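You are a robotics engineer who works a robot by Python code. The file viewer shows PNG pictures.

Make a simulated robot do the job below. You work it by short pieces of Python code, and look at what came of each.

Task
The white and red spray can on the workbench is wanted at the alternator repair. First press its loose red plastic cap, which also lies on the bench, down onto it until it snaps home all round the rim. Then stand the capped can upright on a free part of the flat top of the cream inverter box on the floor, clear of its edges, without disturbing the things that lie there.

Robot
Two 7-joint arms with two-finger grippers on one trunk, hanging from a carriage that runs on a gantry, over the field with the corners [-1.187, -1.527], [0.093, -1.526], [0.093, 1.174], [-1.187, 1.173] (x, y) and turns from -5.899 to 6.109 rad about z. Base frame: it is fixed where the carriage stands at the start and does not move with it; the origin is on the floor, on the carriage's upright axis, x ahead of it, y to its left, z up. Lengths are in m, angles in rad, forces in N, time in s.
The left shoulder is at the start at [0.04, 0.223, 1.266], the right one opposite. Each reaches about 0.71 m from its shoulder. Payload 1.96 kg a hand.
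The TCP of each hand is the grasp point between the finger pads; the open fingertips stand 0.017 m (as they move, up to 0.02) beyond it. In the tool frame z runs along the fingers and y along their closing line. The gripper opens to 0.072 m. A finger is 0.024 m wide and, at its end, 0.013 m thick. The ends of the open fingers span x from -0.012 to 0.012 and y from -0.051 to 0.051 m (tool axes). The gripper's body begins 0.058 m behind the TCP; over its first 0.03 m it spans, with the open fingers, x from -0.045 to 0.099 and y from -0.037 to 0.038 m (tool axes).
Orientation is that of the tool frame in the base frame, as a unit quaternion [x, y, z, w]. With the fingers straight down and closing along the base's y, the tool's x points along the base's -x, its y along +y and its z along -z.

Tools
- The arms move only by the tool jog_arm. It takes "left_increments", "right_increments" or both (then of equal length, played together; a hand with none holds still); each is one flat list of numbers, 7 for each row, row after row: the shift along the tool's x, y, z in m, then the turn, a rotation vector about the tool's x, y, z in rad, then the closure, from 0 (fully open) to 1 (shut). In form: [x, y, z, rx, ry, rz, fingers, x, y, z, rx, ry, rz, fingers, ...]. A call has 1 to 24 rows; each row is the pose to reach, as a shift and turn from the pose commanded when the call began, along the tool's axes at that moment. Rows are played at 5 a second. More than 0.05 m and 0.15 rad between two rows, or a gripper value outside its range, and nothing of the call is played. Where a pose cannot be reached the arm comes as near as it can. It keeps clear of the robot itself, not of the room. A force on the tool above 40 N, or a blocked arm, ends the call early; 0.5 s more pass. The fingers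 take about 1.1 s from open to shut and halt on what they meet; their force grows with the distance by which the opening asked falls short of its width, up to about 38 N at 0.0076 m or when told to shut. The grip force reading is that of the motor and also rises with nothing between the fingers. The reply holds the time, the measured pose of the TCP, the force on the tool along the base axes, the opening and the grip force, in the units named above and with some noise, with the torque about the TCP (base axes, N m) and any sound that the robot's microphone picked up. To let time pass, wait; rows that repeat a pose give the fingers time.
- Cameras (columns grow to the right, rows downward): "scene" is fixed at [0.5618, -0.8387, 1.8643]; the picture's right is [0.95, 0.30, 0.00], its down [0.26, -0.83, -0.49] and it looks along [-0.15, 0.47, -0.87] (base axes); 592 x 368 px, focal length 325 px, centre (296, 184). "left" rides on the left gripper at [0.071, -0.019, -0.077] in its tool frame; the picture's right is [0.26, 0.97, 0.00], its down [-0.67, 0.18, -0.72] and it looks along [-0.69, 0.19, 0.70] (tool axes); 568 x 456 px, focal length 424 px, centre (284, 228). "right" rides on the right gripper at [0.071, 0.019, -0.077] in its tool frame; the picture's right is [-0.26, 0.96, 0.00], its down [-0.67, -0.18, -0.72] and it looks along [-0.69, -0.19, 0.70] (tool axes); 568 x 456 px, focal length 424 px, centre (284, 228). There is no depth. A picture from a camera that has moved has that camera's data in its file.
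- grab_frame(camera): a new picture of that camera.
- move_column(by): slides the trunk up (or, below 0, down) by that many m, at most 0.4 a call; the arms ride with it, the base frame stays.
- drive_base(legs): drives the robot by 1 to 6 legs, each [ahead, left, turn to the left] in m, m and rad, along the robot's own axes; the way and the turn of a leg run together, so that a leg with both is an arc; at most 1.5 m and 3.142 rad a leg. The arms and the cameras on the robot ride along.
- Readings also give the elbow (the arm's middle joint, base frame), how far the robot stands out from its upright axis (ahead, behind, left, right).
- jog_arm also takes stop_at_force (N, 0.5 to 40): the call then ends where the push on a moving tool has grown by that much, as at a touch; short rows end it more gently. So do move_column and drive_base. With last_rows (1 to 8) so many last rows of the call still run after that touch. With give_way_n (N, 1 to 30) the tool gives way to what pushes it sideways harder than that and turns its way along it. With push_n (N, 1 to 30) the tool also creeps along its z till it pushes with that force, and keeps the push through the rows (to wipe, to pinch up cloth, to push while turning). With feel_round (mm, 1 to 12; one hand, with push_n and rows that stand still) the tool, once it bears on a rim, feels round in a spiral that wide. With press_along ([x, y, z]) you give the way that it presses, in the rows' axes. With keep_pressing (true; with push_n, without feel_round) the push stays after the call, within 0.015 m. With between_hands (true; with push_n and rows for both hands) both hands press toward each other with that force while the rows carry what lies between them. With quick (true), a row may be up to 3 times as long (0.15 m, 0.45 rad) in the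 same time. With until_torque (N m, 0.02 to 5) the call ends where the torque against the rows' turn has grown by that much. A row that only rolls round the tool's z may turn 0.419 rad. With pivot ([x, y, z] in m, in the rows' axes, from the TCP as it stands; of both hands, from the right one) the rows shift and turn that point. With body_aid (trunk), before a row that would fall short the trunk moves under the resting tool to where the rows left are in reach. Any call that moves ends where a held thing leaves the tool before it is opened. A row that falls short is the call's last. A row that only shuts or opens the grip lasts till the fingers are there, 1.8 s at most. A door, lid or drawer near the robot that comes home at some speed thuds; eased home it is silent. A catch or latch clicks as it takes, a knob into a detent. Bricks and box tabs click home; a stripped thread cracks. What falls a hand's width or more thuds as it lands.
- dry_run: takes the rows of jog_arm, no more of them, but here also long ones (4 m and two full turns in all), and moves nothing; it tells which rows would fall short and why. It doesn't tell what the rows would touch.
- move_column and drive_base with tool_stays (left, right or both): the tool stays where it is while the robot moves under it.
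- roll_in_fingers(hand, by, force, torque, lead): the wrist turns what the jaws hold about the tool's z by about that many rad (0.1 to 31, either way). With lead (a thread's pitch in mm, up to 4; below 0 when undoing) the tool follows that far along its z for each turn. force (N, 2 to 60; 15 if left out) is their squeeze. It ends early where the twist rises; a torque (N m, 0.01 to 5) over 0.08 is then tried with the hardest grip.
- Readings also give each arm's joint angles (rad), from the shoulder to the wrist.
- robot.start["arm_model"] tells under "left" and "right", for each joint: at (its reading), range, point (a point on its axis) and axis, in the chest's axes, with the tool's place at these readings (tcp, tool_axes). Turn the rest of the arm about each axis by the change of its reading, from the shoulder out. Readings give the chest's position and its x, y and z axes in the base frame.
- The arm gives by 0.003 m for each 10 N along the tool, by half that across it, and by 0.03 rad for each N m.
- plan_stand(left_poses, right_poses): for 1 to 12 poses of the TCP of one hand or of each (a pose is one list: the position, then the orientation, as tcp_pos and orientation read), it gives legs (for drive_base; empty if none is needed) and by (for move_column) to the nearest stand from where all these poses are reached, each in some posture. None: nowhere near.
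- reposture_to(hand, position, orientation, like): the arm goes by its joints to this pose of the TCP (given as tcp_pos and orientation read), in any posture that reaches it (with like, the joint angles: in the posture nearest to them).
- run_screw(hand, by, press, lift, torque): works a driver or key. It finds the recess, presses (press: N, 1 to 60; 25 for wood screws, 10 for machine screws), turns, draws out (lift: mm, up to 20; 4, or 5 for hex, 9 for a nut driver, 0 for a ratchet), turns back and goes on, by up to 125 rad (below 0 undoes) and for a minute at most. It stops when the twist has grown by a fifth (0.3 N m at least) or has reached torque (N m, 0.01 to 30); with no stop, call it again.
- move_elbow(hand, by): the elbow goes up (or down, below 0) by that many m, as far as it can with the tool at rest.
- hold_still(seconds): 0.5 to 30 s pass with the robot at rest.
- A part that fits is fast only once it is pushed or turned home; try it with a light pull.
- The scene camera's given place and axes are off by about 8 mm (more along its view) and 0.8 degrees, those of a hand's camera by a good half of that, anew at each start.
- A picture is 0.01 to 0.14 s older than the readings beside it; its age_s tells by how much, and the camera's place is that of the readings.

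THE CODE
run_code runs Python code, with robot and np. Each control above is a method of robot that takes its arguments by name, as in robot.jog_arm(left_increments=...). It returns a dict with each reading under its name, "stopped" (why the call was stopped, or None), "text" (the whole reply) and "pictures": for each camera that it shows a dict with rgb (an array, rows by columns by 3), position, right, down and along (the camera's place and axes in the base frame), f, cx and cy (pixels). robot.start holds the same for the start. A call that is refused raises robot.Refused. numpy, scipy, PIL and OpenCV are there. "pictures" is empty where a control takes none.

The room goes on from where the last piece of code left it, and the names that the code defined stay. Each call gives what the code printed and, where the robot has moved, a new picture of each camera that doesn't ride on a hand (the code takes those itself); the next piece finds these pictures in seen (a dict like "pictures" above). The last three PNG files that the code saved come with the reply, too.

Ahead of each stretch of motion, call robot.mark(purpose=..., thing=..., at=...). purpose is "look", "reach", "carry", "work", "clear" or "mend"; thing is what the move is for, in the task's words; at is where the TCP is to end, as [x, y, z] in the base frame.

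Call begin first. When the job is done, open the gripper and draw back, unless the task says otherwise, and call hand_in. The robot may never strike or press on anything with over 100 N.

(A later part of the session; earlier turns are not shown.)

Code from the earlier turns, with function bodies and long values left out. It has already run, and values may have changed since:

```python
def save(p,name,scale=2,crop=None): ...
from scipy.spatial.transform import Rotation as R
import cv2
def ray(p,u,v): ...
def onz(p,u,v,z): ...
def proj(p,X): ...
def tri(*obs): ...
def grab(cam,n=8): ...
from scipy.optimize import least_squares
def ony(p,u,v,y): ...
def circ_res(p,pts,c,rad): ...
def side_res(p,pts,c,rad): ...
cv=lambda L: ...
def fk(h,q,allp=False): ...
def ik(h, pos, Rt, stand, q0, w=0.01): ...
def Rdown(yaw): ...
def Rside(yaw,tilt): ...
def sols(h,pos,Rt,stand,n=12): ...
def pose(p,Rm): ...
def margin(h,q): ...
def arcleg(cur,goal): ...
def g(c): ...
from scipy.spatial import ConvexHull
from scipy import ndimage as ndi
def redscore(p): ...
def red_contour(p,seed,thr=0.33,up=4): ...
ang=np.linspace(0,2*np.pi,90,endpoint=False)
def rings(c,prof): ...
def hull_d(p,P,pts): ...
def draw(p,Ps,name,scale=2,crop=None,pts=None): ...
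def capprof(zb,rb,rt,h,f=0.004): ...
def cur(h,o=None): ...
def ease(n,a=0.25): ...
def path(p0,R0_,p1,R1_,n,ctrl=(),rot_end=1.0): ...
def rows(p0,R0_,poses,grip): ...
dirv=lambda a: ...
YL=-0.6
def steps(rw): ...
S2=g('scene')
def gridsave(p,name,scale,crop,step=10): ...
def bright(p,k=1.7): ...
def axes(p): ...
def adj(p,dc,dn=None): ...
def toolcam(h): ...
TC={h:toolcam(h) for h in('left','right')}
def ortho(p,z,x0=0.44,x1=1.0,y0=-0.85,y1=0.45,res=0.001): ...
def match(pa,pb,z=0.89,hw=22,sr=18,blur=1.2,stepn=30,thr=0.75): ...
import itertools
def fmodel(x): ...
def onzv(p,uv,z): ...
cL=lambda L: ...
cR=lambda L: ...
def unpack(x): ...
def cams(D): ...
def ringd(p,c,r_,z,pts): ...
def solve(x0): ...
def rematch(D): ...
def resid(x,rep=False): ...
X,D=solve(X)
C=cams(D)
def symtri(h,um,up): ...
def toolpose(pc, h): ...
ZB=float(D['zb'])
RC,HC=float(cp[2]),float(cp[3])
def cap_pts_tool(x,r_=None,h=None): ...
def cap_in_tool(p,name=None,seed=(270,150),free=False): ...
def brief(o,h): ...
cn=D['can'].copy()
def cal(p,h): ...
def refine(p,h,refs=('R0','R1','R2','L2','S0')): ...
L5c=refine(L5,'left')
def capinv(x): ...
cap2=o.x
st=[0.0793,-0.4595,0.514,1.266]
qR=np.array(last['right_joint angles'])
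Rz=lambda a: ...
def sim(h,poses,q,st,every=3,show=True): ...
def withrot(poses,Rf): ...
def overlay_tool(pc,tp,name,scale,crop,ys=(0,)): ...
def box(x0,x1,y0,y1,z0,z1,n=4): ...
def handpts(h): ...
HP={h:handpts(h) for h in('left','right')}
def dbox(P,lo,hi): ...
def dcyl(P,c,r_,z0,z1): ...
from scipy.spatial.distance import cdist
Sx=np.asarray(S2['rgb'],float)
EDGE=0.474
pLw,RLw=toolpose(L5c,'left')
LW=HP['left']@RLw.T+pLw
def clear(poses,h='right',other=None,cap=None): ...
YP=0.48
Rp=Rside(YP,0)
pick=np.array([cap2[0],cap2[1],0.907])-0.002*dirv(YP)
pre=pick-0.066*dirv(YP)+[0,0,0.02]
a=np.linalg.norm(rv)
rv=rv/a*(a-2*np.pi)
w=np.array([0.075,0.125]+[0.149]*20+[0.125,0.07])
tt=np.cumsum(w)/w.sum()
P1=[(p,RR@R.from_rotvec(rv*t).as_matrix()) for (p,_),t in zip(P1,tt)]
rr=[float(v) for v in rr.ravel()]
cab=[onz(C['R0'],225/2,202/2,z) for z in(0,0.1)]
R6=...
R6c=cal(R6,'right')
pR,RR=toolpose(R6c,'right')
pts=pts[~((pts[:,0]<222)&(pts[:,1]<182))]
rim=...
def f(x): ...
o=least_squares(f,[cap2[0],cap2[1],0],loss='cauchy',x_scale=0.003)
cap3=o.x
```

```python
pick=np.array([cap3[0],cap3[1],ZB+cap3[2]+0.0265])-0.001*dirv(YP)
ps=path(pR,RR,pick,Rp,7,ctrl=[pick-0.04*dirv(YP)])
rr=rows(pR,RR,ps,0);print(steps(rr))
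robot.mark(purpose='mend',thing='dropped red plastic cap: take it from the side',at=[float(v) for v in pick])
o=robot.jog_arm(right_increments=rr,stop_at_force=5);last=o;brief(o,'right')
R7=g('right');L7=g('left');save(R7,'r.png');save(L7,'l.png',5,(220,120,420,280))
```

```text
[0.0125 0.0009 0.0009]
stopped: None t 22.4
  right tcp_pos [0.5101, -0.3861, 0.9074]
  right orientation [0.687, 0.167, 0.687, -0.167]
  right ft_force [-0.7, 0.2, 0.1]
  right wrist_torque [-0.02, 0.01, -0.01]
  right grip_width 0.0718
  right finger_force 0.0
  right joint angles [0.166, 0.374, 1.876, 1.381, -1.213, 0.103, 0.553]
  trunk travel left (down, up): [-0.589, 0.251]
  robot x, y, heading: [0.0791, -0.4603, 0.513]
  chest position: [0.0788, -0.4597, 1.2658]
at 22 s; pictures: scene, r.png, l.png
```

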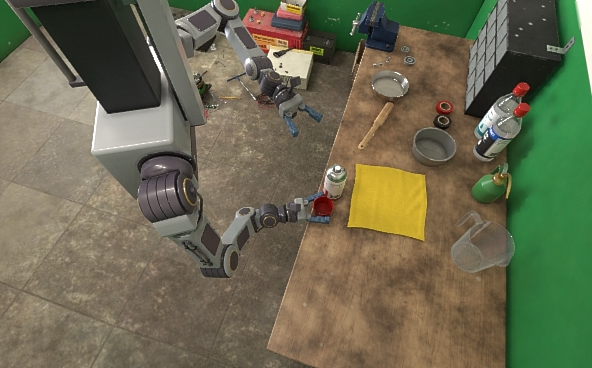

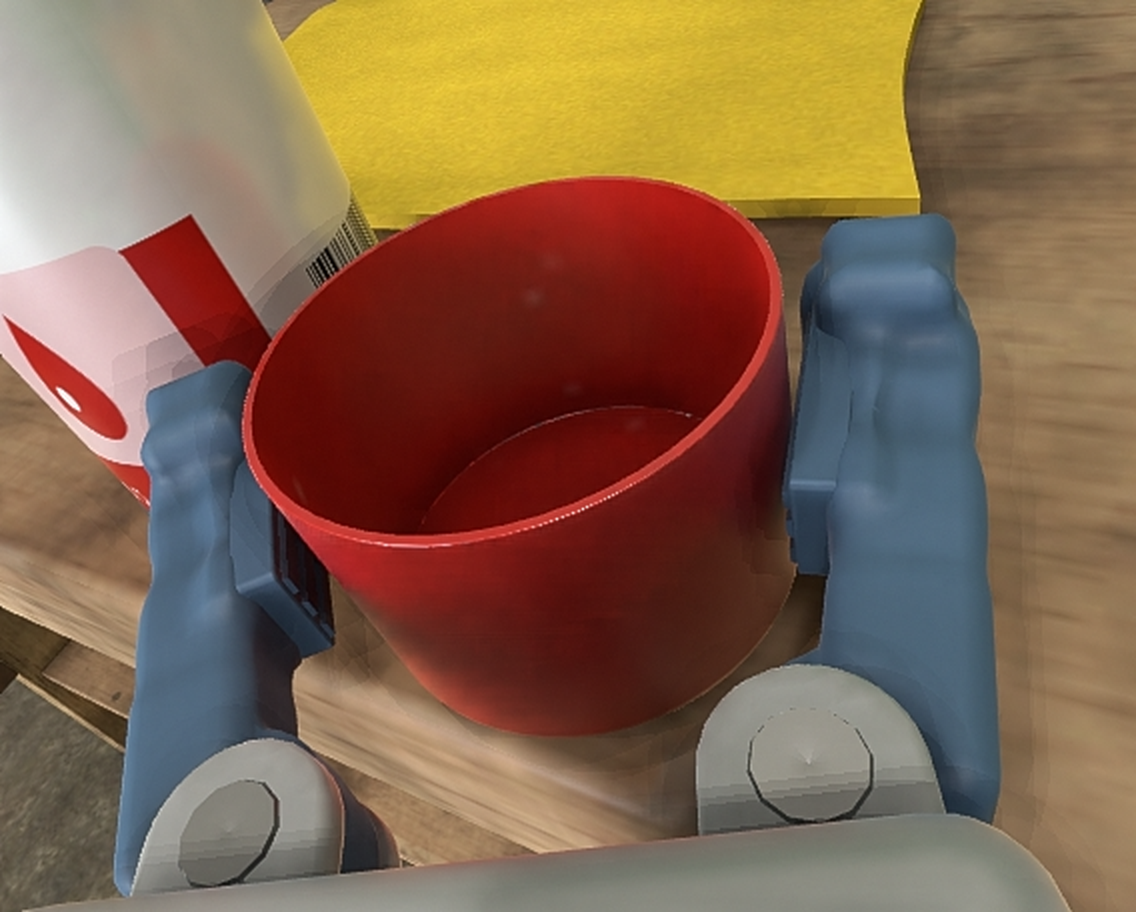

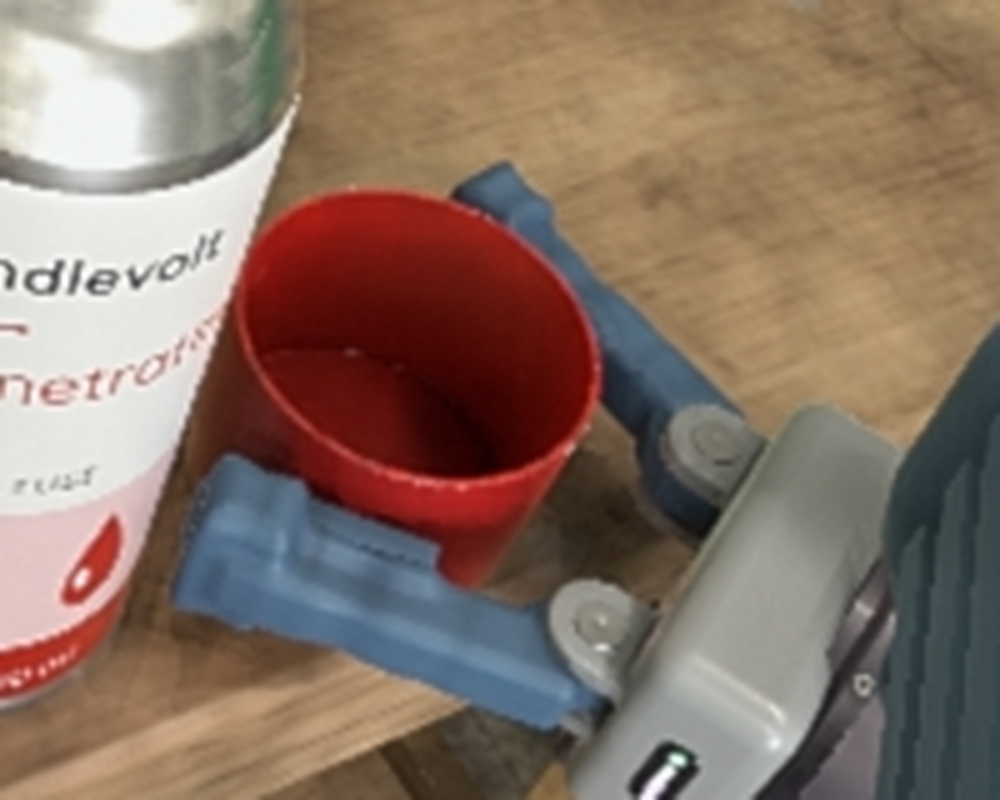

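```python
def side_pts(x,sg=1):
    # cap axis along tool x; rim at x[0], centre y,z ; closed end toward -x
    P=rings([0,0],capprof(0,RC,RC,HC));Q=np.c_[-P[:,2],P[:,0],P[:,1]]
    return R.from_rotvec([0,x[3],x[4]]).apply(Q)+x[:3]
def rim_pts(x,r_):
    Q=np.c_[np.zeros(len(ang)),r_*np.cos(ang),r_*np.sin(ang)]
    return R.from_rotvec([0,x[3],x[4]]).apply(Q)+x[:3]
def cap_side(p,x0,name=None,thr=0.28):
    c=adj(TC['right'],D['right']);c['rgb']=p['rgb']
    x=np.array(x0,float)
    allp=red_contour(p,proj(c,side_pts(x).mean(0)),thr=thr)[::8]
    for lim in(25,8,3):
        pts=allp[np.abs(hull_d(c,side_pts(x),allp))<lim]
        o=least_squares(lambda x:hull_d(c,side_pts(x),pts),x,loss='cauchy',f_scale=0.7,x_scale=0.003);x=o.x
    if name: draw(c,[side_pts(x)],name,3,(90,20,440,400),pts)
    return x,len(pts),np.median(np.abs(o.fun))
x7=cap_side(R7,[0.0187,0,0.001,0,0]);print('open',x7)
GC=0.125
o=robot.jog_arm(right_increments=[0,0,0,0,0,0,GC]*2);last=o;brief(o,'right')
R8=g('right');x8=cap_side(R8,x7[0],'a.png');print('shut',x8)
o=robot.hold_still(seconds=2);last=o;brief(o,'right')
R9=g('right');x9=cap_side(R9,x8[0],'b.png');print('after 2 s',x9)
```

```text
open (array([ 0.0188, -0.0007,  0.0014, -0.01  , -0.0198]), 291, np.float64(0.3882120095530297))
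stopped: None t 23.6
  right tcp_pos [0.5102, -0.3862, 0.9074]
  right orientation [0.687, 0.167, 0.687, -0.166]
  right ft_force [-0.1, -0.2, -0.2]
  right wrist_torque [-0.03, 0.03, -0.03]
  right grip_width 0.0694
  right finger_force 25.2
  right joint angles [0.166, 0.374, 1.876, 1.381, -1.213, 0.103, 0.553]
  trunk travel left (down, up): [-0.589, 0.251]
  robot x, y, heading: [0.0791, -0.4603, 0.513]
  chest position: [0.0787, -0.4597, 1.2658]
shut (array([ 0.0187, -0.0008,  0.0013, -0.002 , -0.0156]), 289, np.float64(0.39087395772097544))
stopped: None t 25.6
  right tcp_pos [0.5102, -0.3862, 0.9074]
  right orientation [0.687, 0.168, 0.687, -0.168]
  right ft_force [0.3, -0.6, 0.8]
  right wrist_torque [0.0, 0.02, 0.0]
  right grip_width 0.0694
  right finger_force 25.5
  right joint angles [0.166, 0.374, 1.876, 1.381, -1.213, 0.103, 0.553]
  trunk travel left (down, up): [-0.589, 0.251]
  robot x, y, heading: [0.0791, -0.4603, 0.513]
  chest position: [0.0787, -0.4597, 1.2658]
after 2 s (array([ 0.0187, -0.0007,  0.0014, -0.0027, -0.0148]), 288, np.float64(0.4140616342230743))
at 26 s; pictures: scene, a.png, b.png
```

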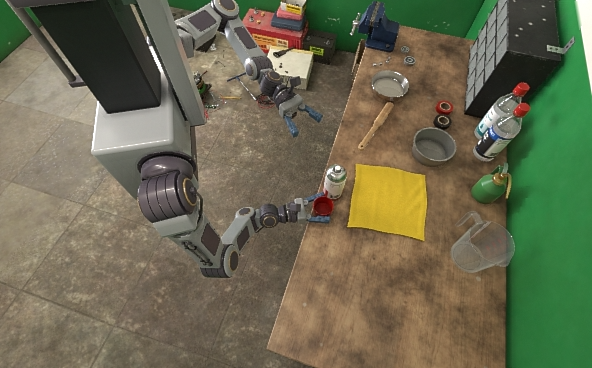

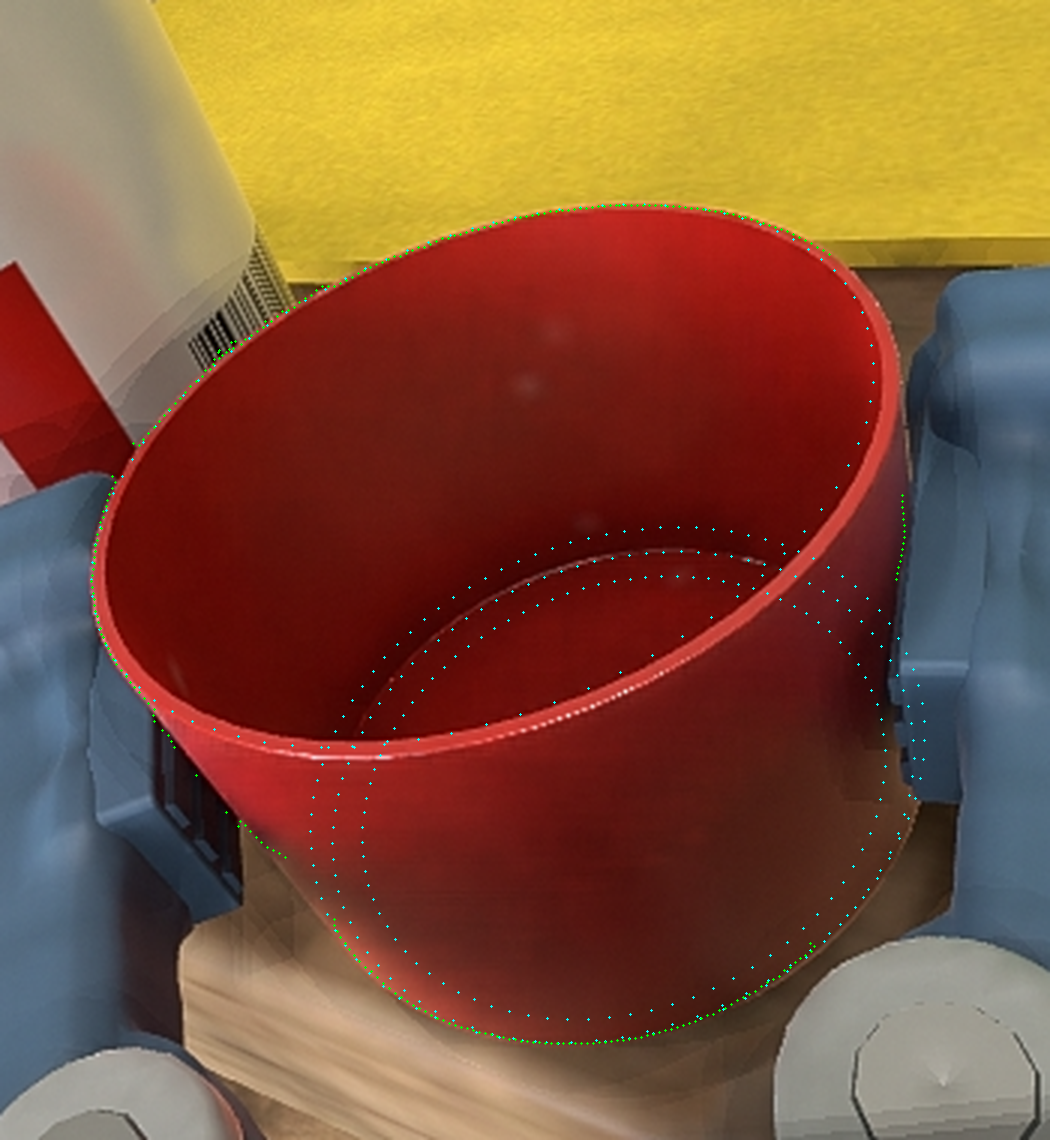

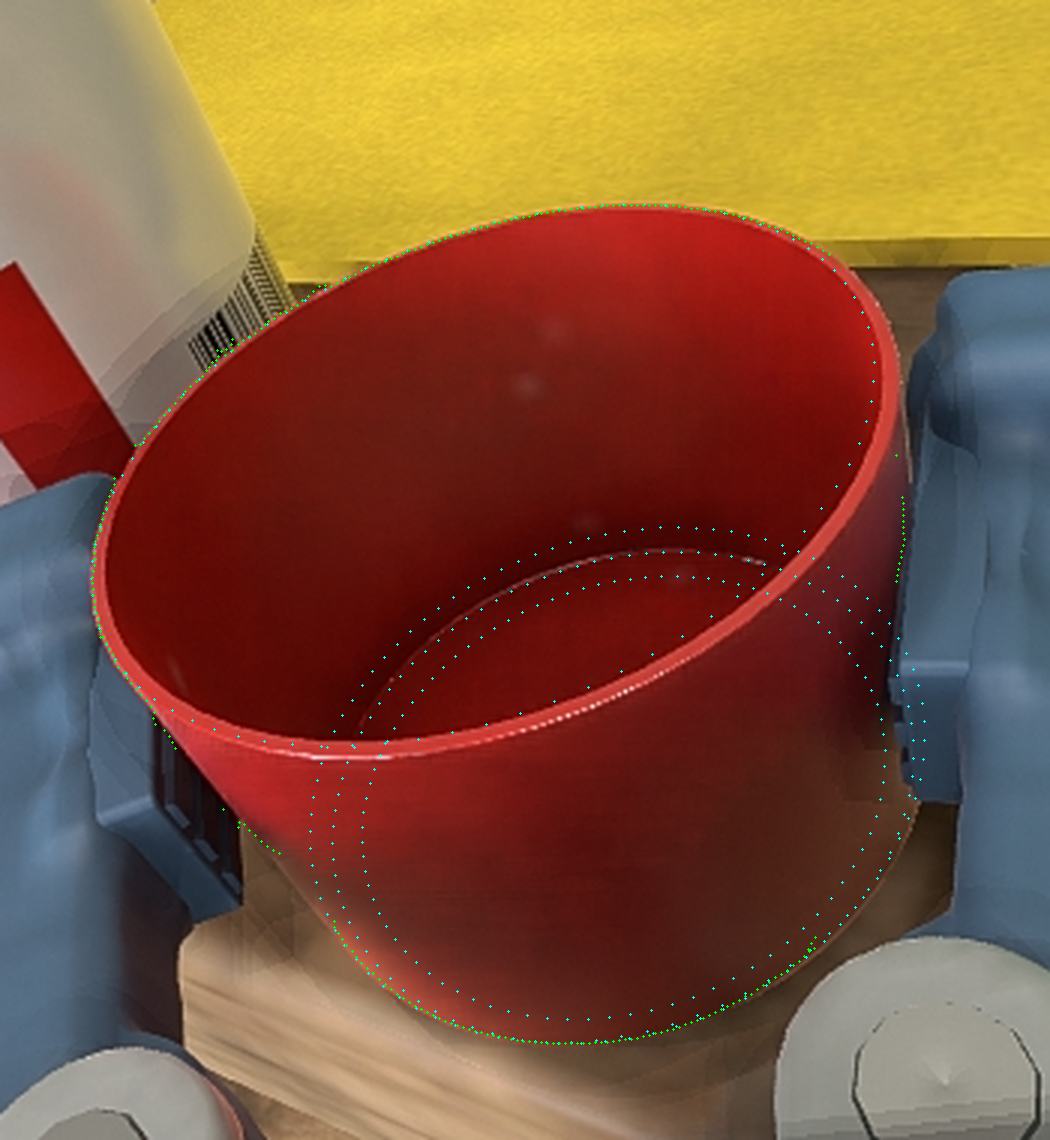

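```python
pR,RR=toolpose(cal(R9,'right'),'right');print(pR);qR=np.array(last['right_joint angles'])
capP=side_pts(x9[0])[::6]
HP['rightcap']=np.vstack([HP['right'],capP])
lift=pR+[-0.003,-0.004,0.05]
P0=path(pR,RR,lift,Rp,4)
for YQ in(0.6,0.8):
    over=np.array([cn[0],cn[1],1.073])-0.0014*dirv(YQ)
    w=np.array([0.07,0.115]+[0.145]*19+[0.125,0.08,0.03]);tt=np.cumsum(w)/w.sum()
    P2=path(lift,Rp,over,Rp,24,ctrl=[lift+[-0.015,-0.04,0.1],over+[-0.015,-0.13,0.03]])
    P2=[(p,Rside(YP+(YQ-YP)*t,0)@Rz(-np.pi*t)) for (p,_),t in zip(P2,tt)]
    print('yaw',YQ);q,_=sim('right',P0,qR,st,4);q,wst=sim('right',P2,q,st,4)
    clear(P0[::3]+P2[1::2],h='rightcap',other=LW)
```

```text
[ 0.5105 -0.3877  0.9062]
yaw 0.6
    3 [ 0.508 -0.392  0.956] [ 0.18  0.48  1.86  1.68 -1.25  0.21  0.38] [ 0.32 -0.69  1.03] 0.0 0.0
    3 [ 0.505 -0.399  0.975] [ 0.22  0.56  1.79  1.79 -1.29  0.26 -0.12] [ 0.33 -0.71  1.04] 0.0 0.0
    7 [ 0.502 -0.413  1.018] [ 0.26  0.68  1.74  2.03 -1.35  0.33 -0.8 ] [ 0.35 -0.73  1.05] 0.0 0.0
    11 [ 0.505 -0.414  1.064] [ 0.34  0.74  1.74  2.22 -1.37  0.43 -1.49] [ 0.36 -0.73  1.07] 0.0 0.0
    15 [ 0.515 -0.374  1.082] [ 0.46  0.63  1.74  2.15 -1.34  0.55 -2.09] [ 0.38 -0.7   1.07] 0.0 0.0
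    19 [ 0.522 -0.33   1.077] [ 0.57  0.51  1.7   1.98 -1.3   0.61 -2.58] [ 0.39 -0.66  1.07] 0.0 0.0
    23 [ 0.524 -0.31   1.073] [ 0.63  0.47  1.65  1.89 -1.28  0.63 -2.89] [ 0.4  -0.64  1.07] 0.0 0.0
0 [ 0.51  -0.388  0.916] bench 0.006 can 0.004  other 0.171
1 [ 0.508 -0.392  0.956] bench 0.025 can 0.009  other 0.157
2 [ 0.507 -0.394  0.962] bench 0.033 can 0.011  other 0.141
3 [ 0.505 -0.399  0.975] bench 0.043 can 0.017  other 0.118
4 [ 0.503 -0.407  0.995] bench 0.064 can 0.027  other 0.101
5 [ 0.502 -0.413  1.018] bench 0.085 can 0.038  other 0.091
6 [ 0.502 -0.417  1.041] bench 0.106 can 0.044  other 0.086
7 [ 0.505 -0.414  1.064] bench 0.130 can 0.044  other 0.075
8 [ 0.51  -0.397  1.079] bench 0.144 can 0.034  other 0.058
9 [ 0.515 -0.374  1.082] bench 0.151 can 0.021  other 0.059
10 [ 0.519 -0.351  1.081] bench 0.128 can 0.012  other 0.073
11 [ 0.522 -0.33   1.077] bench 0.107 can 0.009  other 0.073
12 [ 0.523 -0.316  1.074] bench 0.096 can 0.011  other 0.065
13 [ 0.524 -0.31   1.073] bench 0.093 can 0.012  other 0.062
yaw 0.8
    3 [ 0.508 -0.392  0.956] [ 0.18  0.48  1.86  1.68 -1.25  0.21  0.38] [ 0.32 -0.69  1.03] 0.0 0.0
    3 [ 0.505 -0.399  0.975] [ 0.22  0.59  1.79  1.81 -1.27  0.25 -0.1 ] [ 0.33 -0.71  1.04] 0.0 0.0
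    7 [ 0.502 -0.413  1.018] [ 0.28  0.75  1.72  2.05 -1.28  0.32 -0.73] [ 0.35 -0.74  1.07] 0.0 0.0
    11 [ 0.505 -0.414  1.064] [ 0.37  0.86  1.71  2.24 -1.24  0.42 -1.34] [ 0.38 -0.75  1.09] 0.0 0.0
    15 [ 0.515 -0.374  1.082] [ 0.52  0.8   1.7   2.18 -1.14  0.53 -1.86] [ 0.4  -0.73  1.09] 0.0 0.0
    19 [ 0.522 -0.33   1.077] [ 0.65  0.7   1.65  2.04 -1.04  0.57 -2.31] [ 0.41 -0.7   1.09] 0.0 0.0
    23 [ 0.524 -0.31   1.073] [ 0.72  0.66  1.59  1.96 -1.    0.57 -2.59] [ 0.42 -0.68  1.1 ] 0.0 0.0
0 [ 0.51  -0.388  0.916] bench 0.006 can 0.004  other 0.171
1 [ 0.508 -0.392  0.956] bench 0.025 can 0.009  other 0.157
2 [ 0.507 -0.394  0.962] bench 0.033 can 0.011  other 0.141
3 [ 0.505 -0.399  0.975] bench 0.042 can 0.018  other 0.120
4 [ 0.503 -0.407  0.995] bench 0.064 can 0.028  other 0.105
5 [ 0.502 -0.413  1.018] bench 0.085 can 0.038  other 0.097
6 [ 0.502 -0.418  1.041] bench 0.106 can 0.042  other 0.094
7 [ 0.505 -0.414  1.064] bench 0.130 can 0.043  other 0.085
8 [ 0.51  -0.397  1.079] bench 0.144 can 0.032  other 0.069
9 [ 0.515 -0.374  1.082] bench 0.151 can 0.019  other 0.068
10 [ 0.519 -0.351  1.081] bench 0.129 can 0.010  other 0.082
11 [ 0.522 -0.33   1.077] bench 0.107 can 0.008  other 0.087
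12 [ 0.524 -0.316  1.074] bench 0.095 can 0.011  other 0.083
13 [ 0.524 -0.31   1.073] bench 0.093 can 0.012  other 0.078
at 26 s; pictures: none, as the robot has not moved
```

```python
YQ=0.8
over=np.array([cn[0],cn[1],1.075])-0.0014*dirv(YQ)
robot.mark(purpose='mend',thing='red plastic cap: turn it open side down and bring it over the can',at=[float(v) for v in over])
o=robot.jog_arm(right_increments=rows(pR,RR,P0,GC));last=o;brief(o,'right')
R10=g('right');x10=cap_side(R10,x9[0]);print('lifted',x10)
if o['stopped'] is None and np.abs(x10[0][:3]-x9[0][:3]).max()<0.0008:
    P2=path(lift,Rp,over,Rp,24,ctrl=[lift+[-0.015,-0.04,0.1],over+[-0.015,-0.13,0.045]])
    P2=[(p,Rside(YP+(YQ-YP)*t,0)@Rz(-np.pi*t)) for (p,_),t in zip(P2,tt)]
    rr=np.array(rows(lift,Rp,P2,GC)).reshape(-1,7)
    for i in range(1,24):
        if rr[i,3:6]@rr[i-1,3:6]<0: a=np.linalg.norm(rr[i,3:6]);rr[i,3:6]*=(a-2*np.pi)/a
    rr=[float(v) for v in rr.ravel()];print(steps(rr))
    d=robot.dry_run(right_increments=rr)['text'];print(d)
    if d.startswith('every row') and steps(rr)[1:].max()<=0.15:
        o=robot.jog_arm(right_increments=rr);last=o;brief(o,'right')
        R11=g('right');L11=g('left');S11=g('scene');x11=cap_side(R11,x10[0]);print('over',x11)
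        save(R11,'r.png');save(L11,'l.png')
```

```text
stopped: None t 26.9
  right tcp_pos [0.5069, -0.3916, 0.9581]
  right orientation [0.687, 0.166, 0.687, -0.167]
  right ft_force [0.1, -0.3, -0.6]
  right wrist_torque [0.01, -0.01, -0.01]
  right grip_width 0.0694
  right finger_force 24.9
  right joint angles [0.187, 0.485, 1.847, 1.679, -1.26, 0.216, 0.382]
  trunk travel left (down, up): [-0.589, 0.251]
  robot x, y, heading: [0.0791, -0.4603, 0.513]
  chest position: [0.0787, -0.4597, 1.2658]
lifted (array([ 0.0188, -0.0008,  0.0014, -0.0065, -0.0177]), 298, np.float64(0.285608458121132))
[0.0123 0.1442 0.1463]
every row is in reach
stopped: None t 32.3
  right tcp_pos [0.524, -0.312, 1.077]
  right orientation [-0.274, 0.652, 0.277, 0.651]
  right ft_force [-0.7, -1.2, 0.3]
  right wrist_torque [0.03, -0.01, 0.04]
  right grip_width 0.0694
  right finger_force 24.8
  right joint angles [0.7, 0.668, 1.634, 1.977, -0.97, 0.571, -2.601]
  trunk travel left (down, up): [-0.589, 0.251]
  robot x, y, heading: [0.0791, -0.4603, 0.513]
  chest position: [0.0788, -0.4597, 1.2656]
over (array([ 0.0186, -0.0007,  0.0013, -0.0086, -0.0149]), 260, np.float64(0.37604202590242153))
at 32 s; pictures: scene, r.png, l.png
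```

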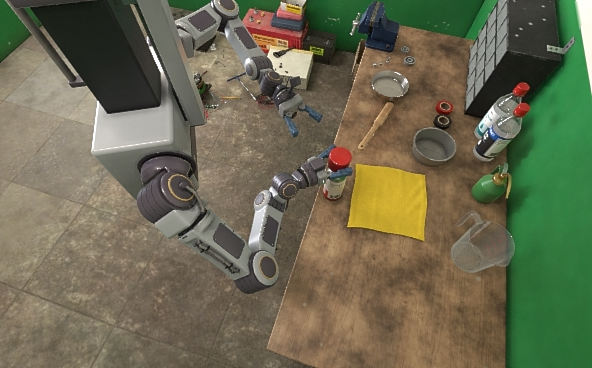

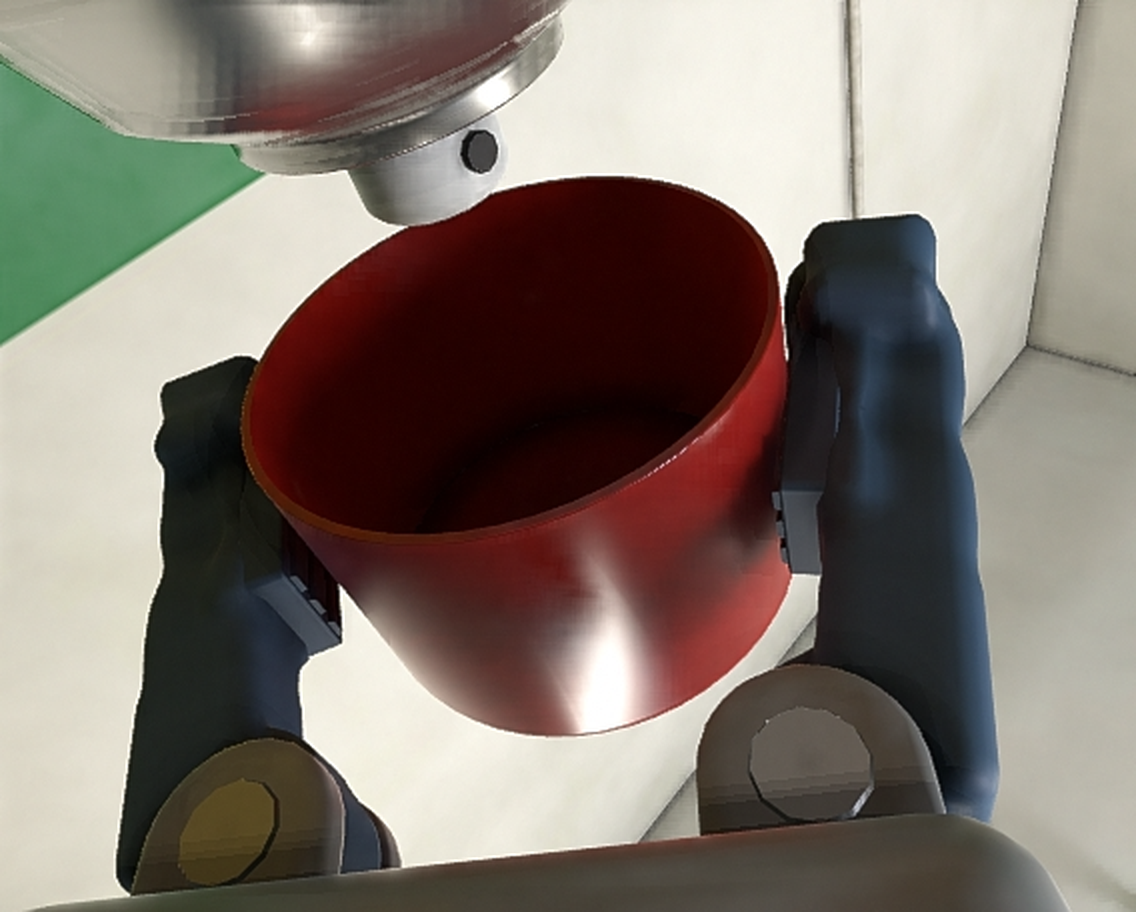

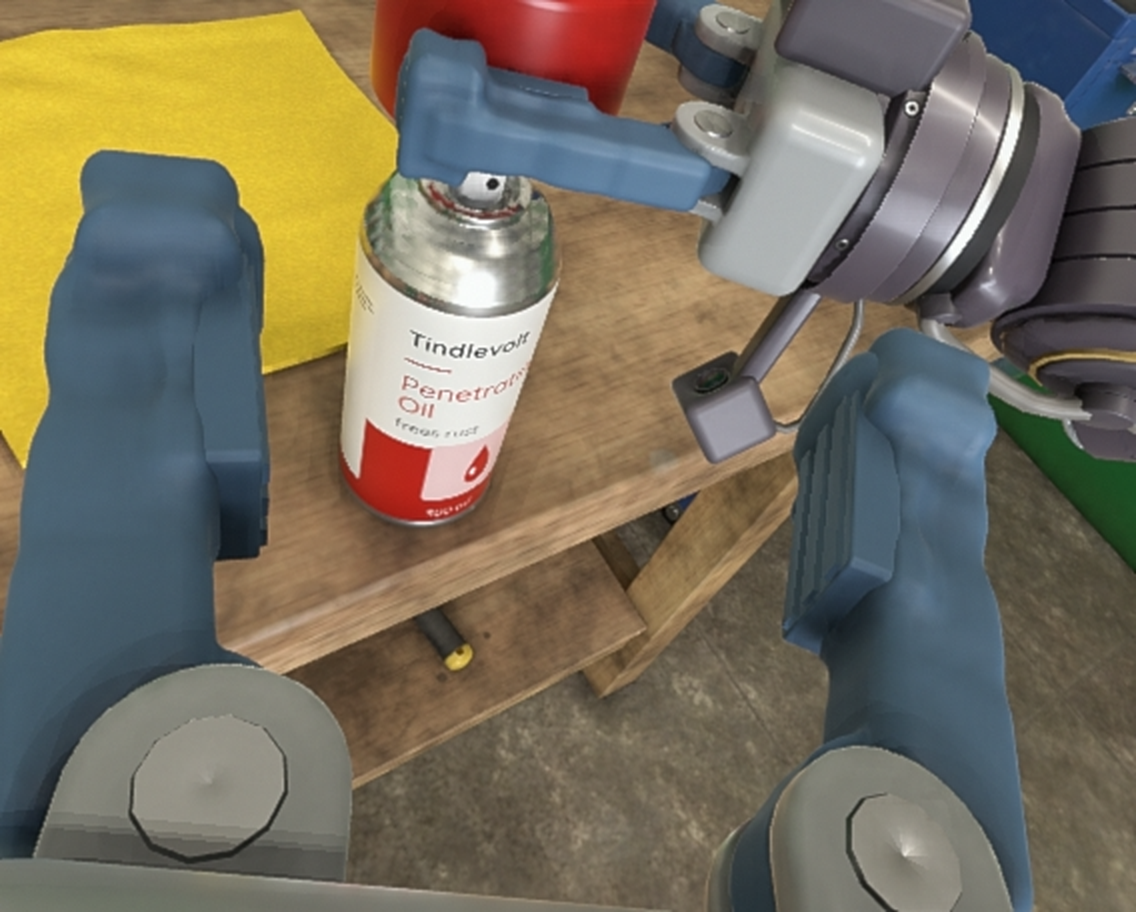

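```python
def snap(p,P_uv,nrm,rng_=3.0):
    im=cv2.GaussianBlur(np.asarray(p['rgb'],np.float32),(0,0),0.6);out=[];ss=np.arange(-rng_,rng_+0.01,0.1)
    for q,n_ in zip(P_uv,nrm):
        L=q+np.outer(ss,n_)-0.5
        v=np.stack([ndi.map_coordinates(im[...,k],[L[:,1],L[:,0]],order=3,mode='nearest') for k in range(3)],1)
        gm=np.linalg.norm(np.gradient(v,axis=0),axis=1);k=gm.argmax()
        if 2<k<len(ss)-3 and gm[k]>0.6: out.append(q+ss[k]*n_)
    return np.array(out)
def hull_samples(p,P,step=5):
    uv=proj(p,P);h=ConvexHull(uv);V=uv[h.vertices];V=np.vstack([V,V[:1]])
    ll=np.r_[0,np.cumsum(np.linalg.norm(np.diff(V,axis=0),axis=1))];t=np.arange(0,ll[-1],step)
    f=lambda t:np.c_[np.interp(t%ll[-1],ll,V[:,0]),np.interp(t%ll[-1],ll,V[:,1])]
    Q=f(t);T=f(t+1)-f(t-1);T/=np.linalg.norm(T,axis=1)[:,None];N=np.c_[T[:,1],-T[:,0]]
    ok=(Q[:,0]>4)&(Q[:,1]>4)&(Q[:,0]<p['cx']*2-4)&(Q[:,1]<p['cy']*2-4)
    return Q[ok],N[ok]
ct=adj(TC['right'],D['right']);ct['rgb']=R11['rgb']
x=x11[0].copy()
for it in range(2):
    Q,N=hull_samples(ct,side_pts(x));pts=snap(R11,Q,N,5)
    x=least_squares(lambda x:hull_d(ct,side_pts(x),pts),x,loss='cauchy',f_scale=0.4,x_scale=0.003).x
print('cap in tool',x,np.median(np.abs(hull_d(ct,side_pts(x),pts))));xs=x
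R11c=cal(R11,'right');L11c=refine(L11,'left')
pR,RR=toolpose(R11c,'right');print(pR,RR)
rimW=pR+RR@xs[:3];print('rim centre by right arm',rimW,'can',cn)
# left camera: cap and can
def capW(x): return rings(x,capprof(rimW[2],RC,RC,HC))
Q,N=hull_samples(L11c,capW(rimW),2);ok=(Q[:,1]<55)&((Q[:,0]<197)|(Q[:,0]>305));ptsL=snap(L11,Q[ok],N[ok],5)
dl=dirv(YL+np.pi/2)[:2]
o1=least_squares(lambda a:hull_d(L11c,capW(rimW[:2]+a[0]*dl),ptsL),[0],loss='cauchy',f_scale=0.5,x_scale=0.003);print('cap lateral in left view',o1.x,o1.fun.round(1))
canP=lambda x:rings(x,[(x[2],ZB+0.003),(x[2],cn[3])])
Q,N=hull_samples(L11c,canP(cn),4);ok=(Q[:,1]>140)&(Q[:,1]<225);ptsC=snap(L11,Q[ok],N[ok],3)
o2=least_squares(lambda a:hull_d(L11c,canP(np.r_[cn[:2]+a[0]*dl,a[1]]),ptsC),[0,cn[2]],loss='cauchy',f_scale=0.5,x_scale=0.003);print('can lateral in left view',o2.x,np.abs(o2.fun).mean())
draw(L11c,[capW(rimW),canP(cn)],'a.png',4,(150,0,350,270),np.vstack([ptsL,ptsC]))
draw(R11c,[rings(cn,[(0.0073,1.0417),(0.0073,1.035),(0.0155,1.031),(0.0155,1.027)])],'b.png',4,(60,0,320,140))
draw(cal(S11,'scene'),[capW(rimW),canP(cn)],'c.png',12,(310,135,365,210))
```

```text
cap in tool [ 0.019  -0.0006  0.001  -0.0033 -0.0185] 0.2878212597495349
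refine 13 [ 0.0003 -0.0003 -0.0003  0.0005  0.      0.0003]
[ 0.523  -0.3101  1.0762] [[-0.0004 -0.717   0.697 ]
 [ 0.0009  0.697   0.7171]
 [-1.      0.0009  0.0003]]
rim centre by right arm [ 0.5242 -0.3098  1.0572] can [ 0.5253 -0.3089  0.0321  1.0076]
cap lateral in left view [0.0007] [ 1.2  1.4  1.6  1.7  1.8  2.   2.1  2.   1.7  1.6  1.7  1.9  2.   2.1
  1.9  1.8  1.9  1.9  0.2  0.3  0.4  0.3  0.4  0.5  0.4  0.5  1.2 -0.1
  0.1  0.1  0.   0.2  0.1  0.1  0.3  0.2  0.2 -0.2 -0.1 -0.2 -0.1 -0.1
 -0.   0.1  0.1 -0.9 -0.6 -0.3  0.   0.2  0.6  1.1  1.2]
can lateral in left view [0.0001 0.032 ] 0.1389295029097911
at 32 s; pictures: a.png, b.png, c.png
```

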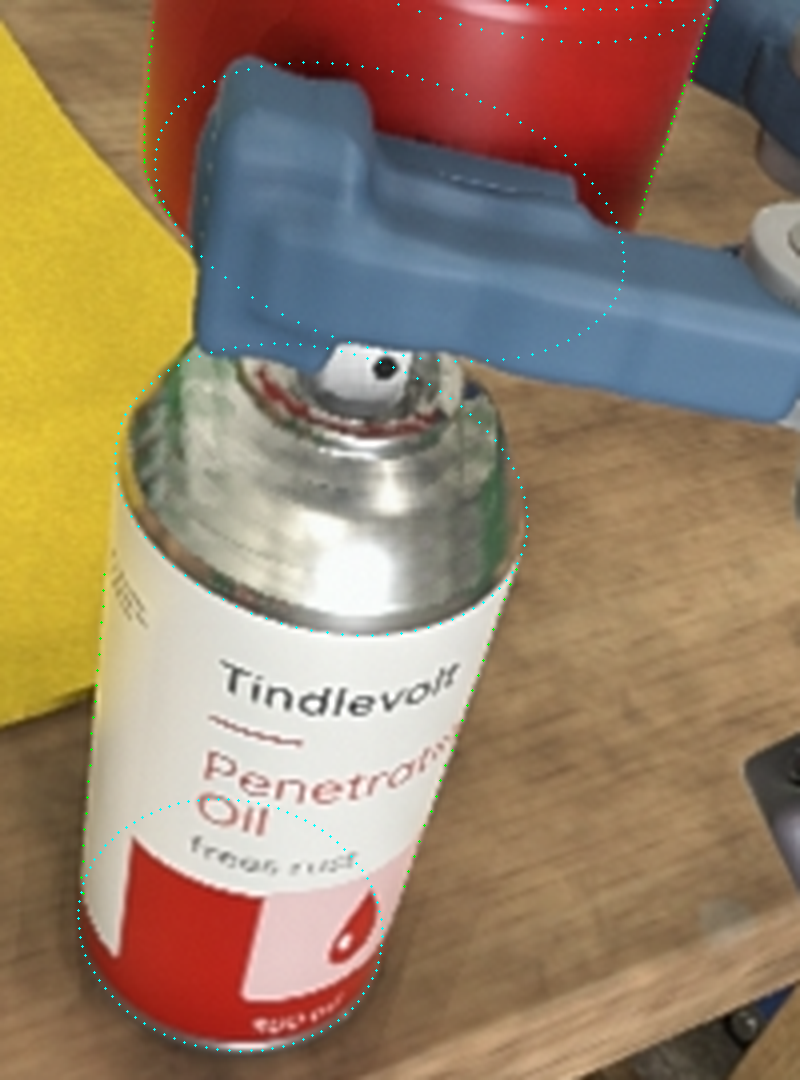

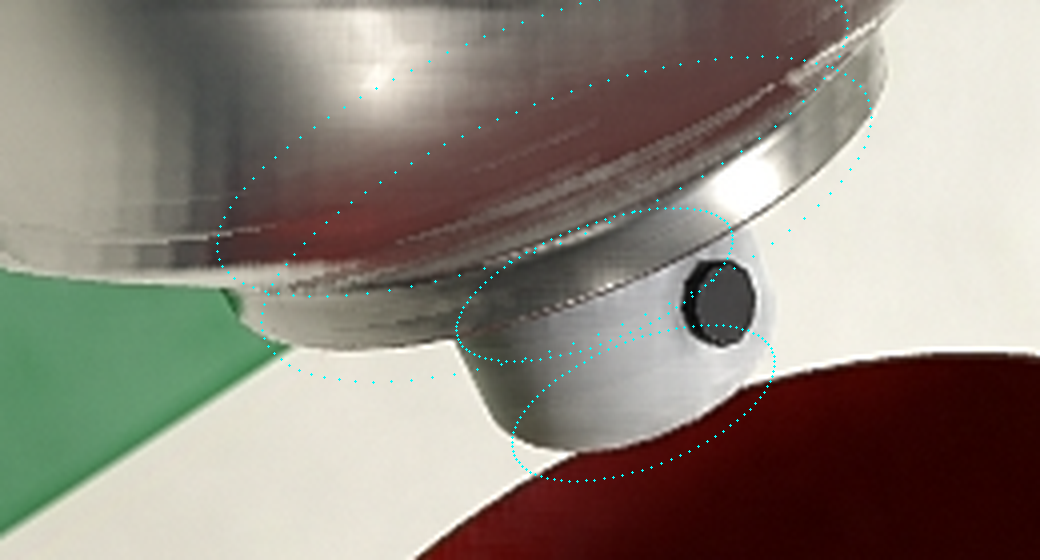

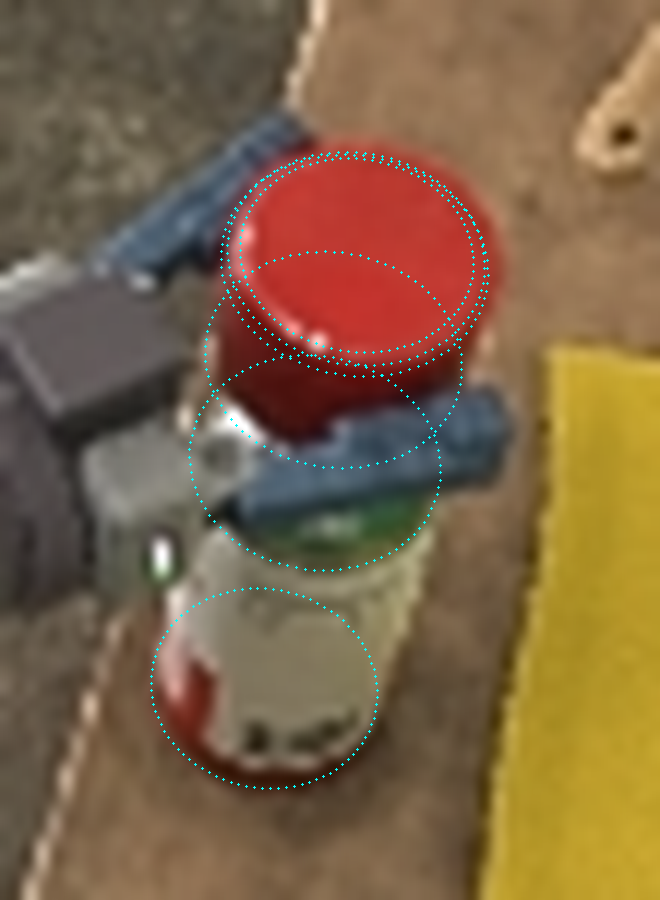

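```python
o1=least_squares(lambda a:hull_d(L11c,rings(rimW[:2]+a[0]*dl,capprof(rimW[2],a[1],a[1],HC)),ptsL),[0,RC],loss='cauchy',f_scale=0.5,x_scale=0.003);print(o1.x)
need=(cn[:2]+o2.x[0]*dl-rimW[:2]-o1.x[0]*dl)@dl
ny=(cn[:2]-rimW[:2])@RR[:2,1]
sh=np.linalg.solve(np.array([dl,RR[:2,1]]),[need,ny]);print('shift',sh)
sht=RR.T@np.r_[sh,0]
dz=[0.005,0.01,0.015,0.02,0.025,0.03,0.034,0.037,0.04,0.042,0.044,0.046,0.048,0.05,0.052,0.054,0.056]
rr=[]
for i,d_ in enumerate(dz):
    k=min(1,(i+1)/2);rr+=[d_,float(sht[1]*k),float(sht[2]*k),0,0,0,GC]
robot.mark(purpose='carry',thing='red plastic cap onto the spray can',at=[float(pR[0]+sh[0]),float(pR[1]+sh[1]),1.027])
o=robot.jog_arm(right_increments=rr,stop_at_force=4);last=o;brief(o,'right')
R12=g('right');L12=g('left');print(toolpose(cal(R12,'right'),'right')[0])
save(R12,'r.png');save(L12,'l.png',4,(140,10,400,280))
```

```text
[0.0011 0.0318]
shift [0.0004 0.0001]
stopped: stopped in row 15 (right hand): the force on the tool changed by as much as was asked; the commanded pose now lies on the row's line, as far along as the tool got t 35.9
  right tcp_pos [0.5248, -0.3101, 1.0274]
  right orientation [-0.275, 0.652, 0.276, 0.651]
  right ft_force [0.0, -0.4, 1.5]
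  right wrist_torque [-0.02, 0.0, -0.03]
  right grip_width 0.0689
  right finger_force 25.1
  right joint angles [0.653, 0.618, 1.573, 1.805, -1.007, 0.449, -2.525]
  trunk travel left (down, up): [-0.589, 0.251]
  robot x, y, heading: [0.0792, -0.4603, 0.513]
  chest position: [0.0788, -0.4597, 1.2655]
  stopped in row 15 (right hand): the force on the tool changed by as much as was asked; the commanded pose now lies on the row's line, as far along as the tool got
[ 0.524  -0.3099  1.0268]
at 36 s; pictures: scene, r.png, l.png
```

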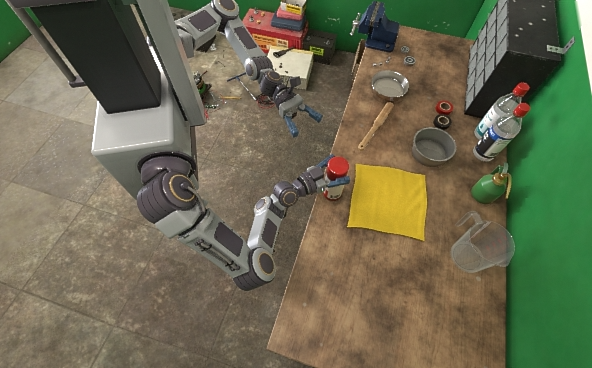

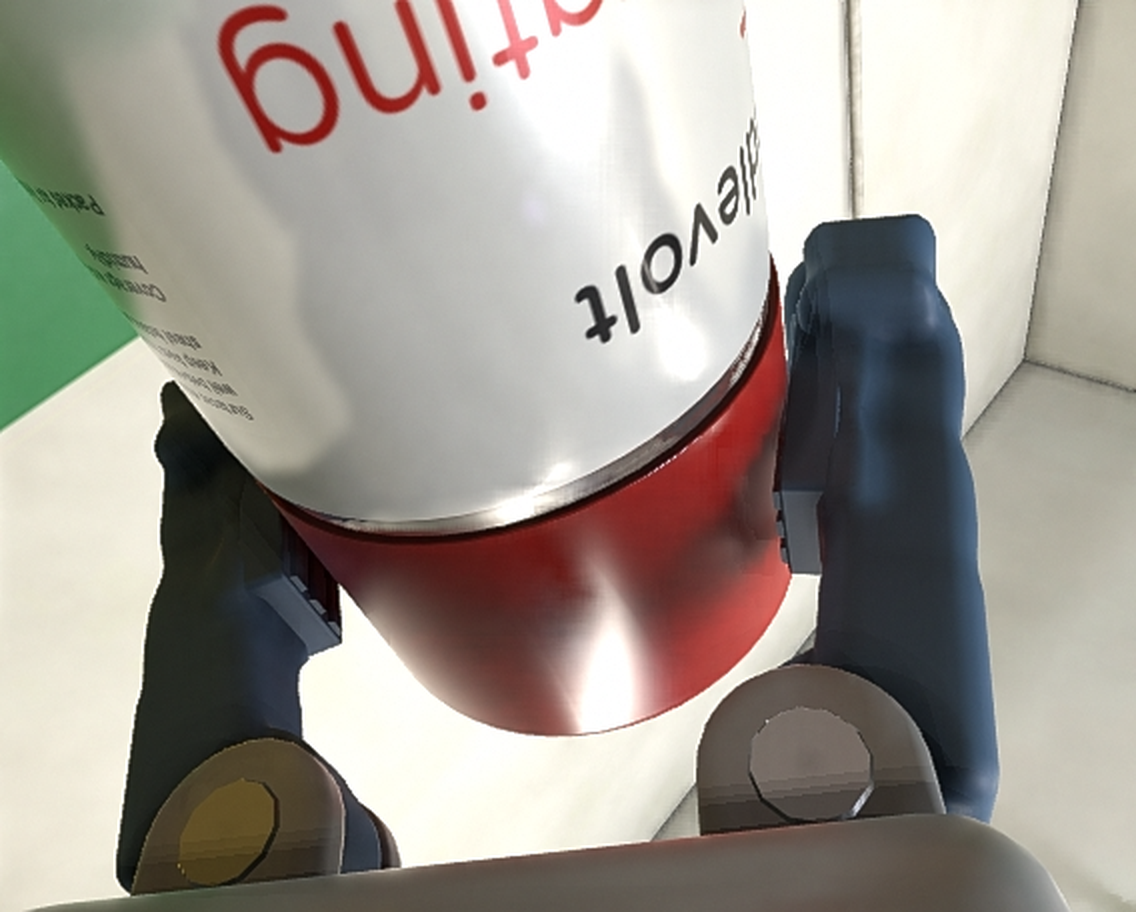

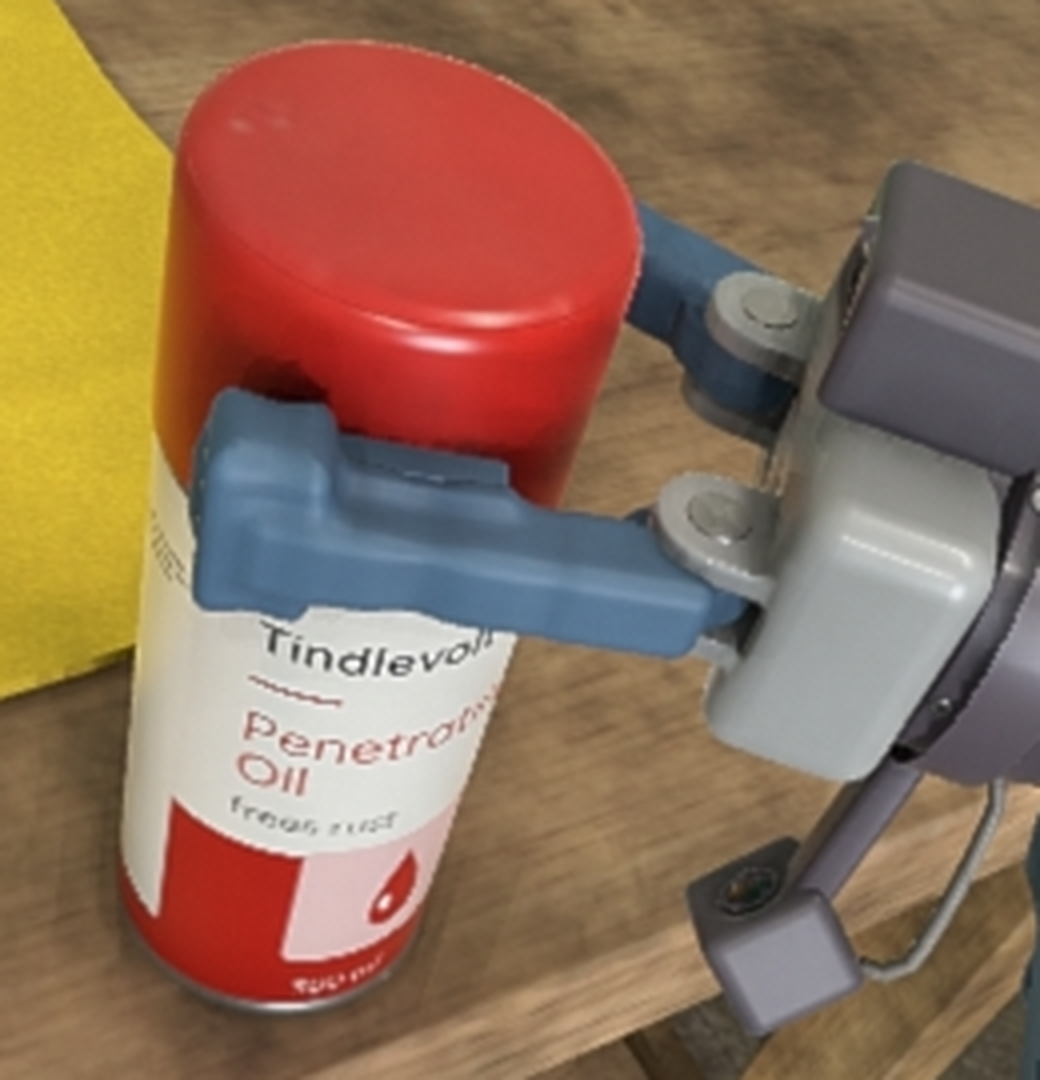

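```python
GC=0.2
rr=[]
for i in range(16): rr+=[0.0005*(i+1),0,0,0,0,0,GC]
robot.mark(purpose='work',thing='press the red plastic cap home on the spray can',at=[0.524,-0.310,1.024])
o=robot.jog_arm(right_increments=rr,stop_at_force=28);last=o;brief(o,'right')
R13=g('right');L13=g('left');print(toolpose(cal(R13,'right'),'right')[0])
save(R13,'r.png');save(L13,'l.png',4,(140,10,400,280))
```

```text
stopped: None t 39.2
  right tcp_pos [0.5249, -0.3101, 1.0273]
  right orientation [-0.275, 0.651, 0.275, 0.651]
  right ft_force [-3.2, -2.3, 23.0]
  right wrist_torque [-0.38, 0.09, -0.03]
  right grip_width 0.0689
  right finger_force 36.8
  right joint angles [0.653, 0.616, 1.569, 1.803, -1.012, 0.449, -2.529]
  trunk travel left (down, up): [-0.589, 0.251]
  robot x, y, heading: [0.0791, -0.4603, 0.513]
  chest position: [0.0782, -0.4589, 1.2655]
  heard: snap
[ 0.5242 -0.3097  1.0268]
at 39 s; pictures: scene, r.png, l.png
```

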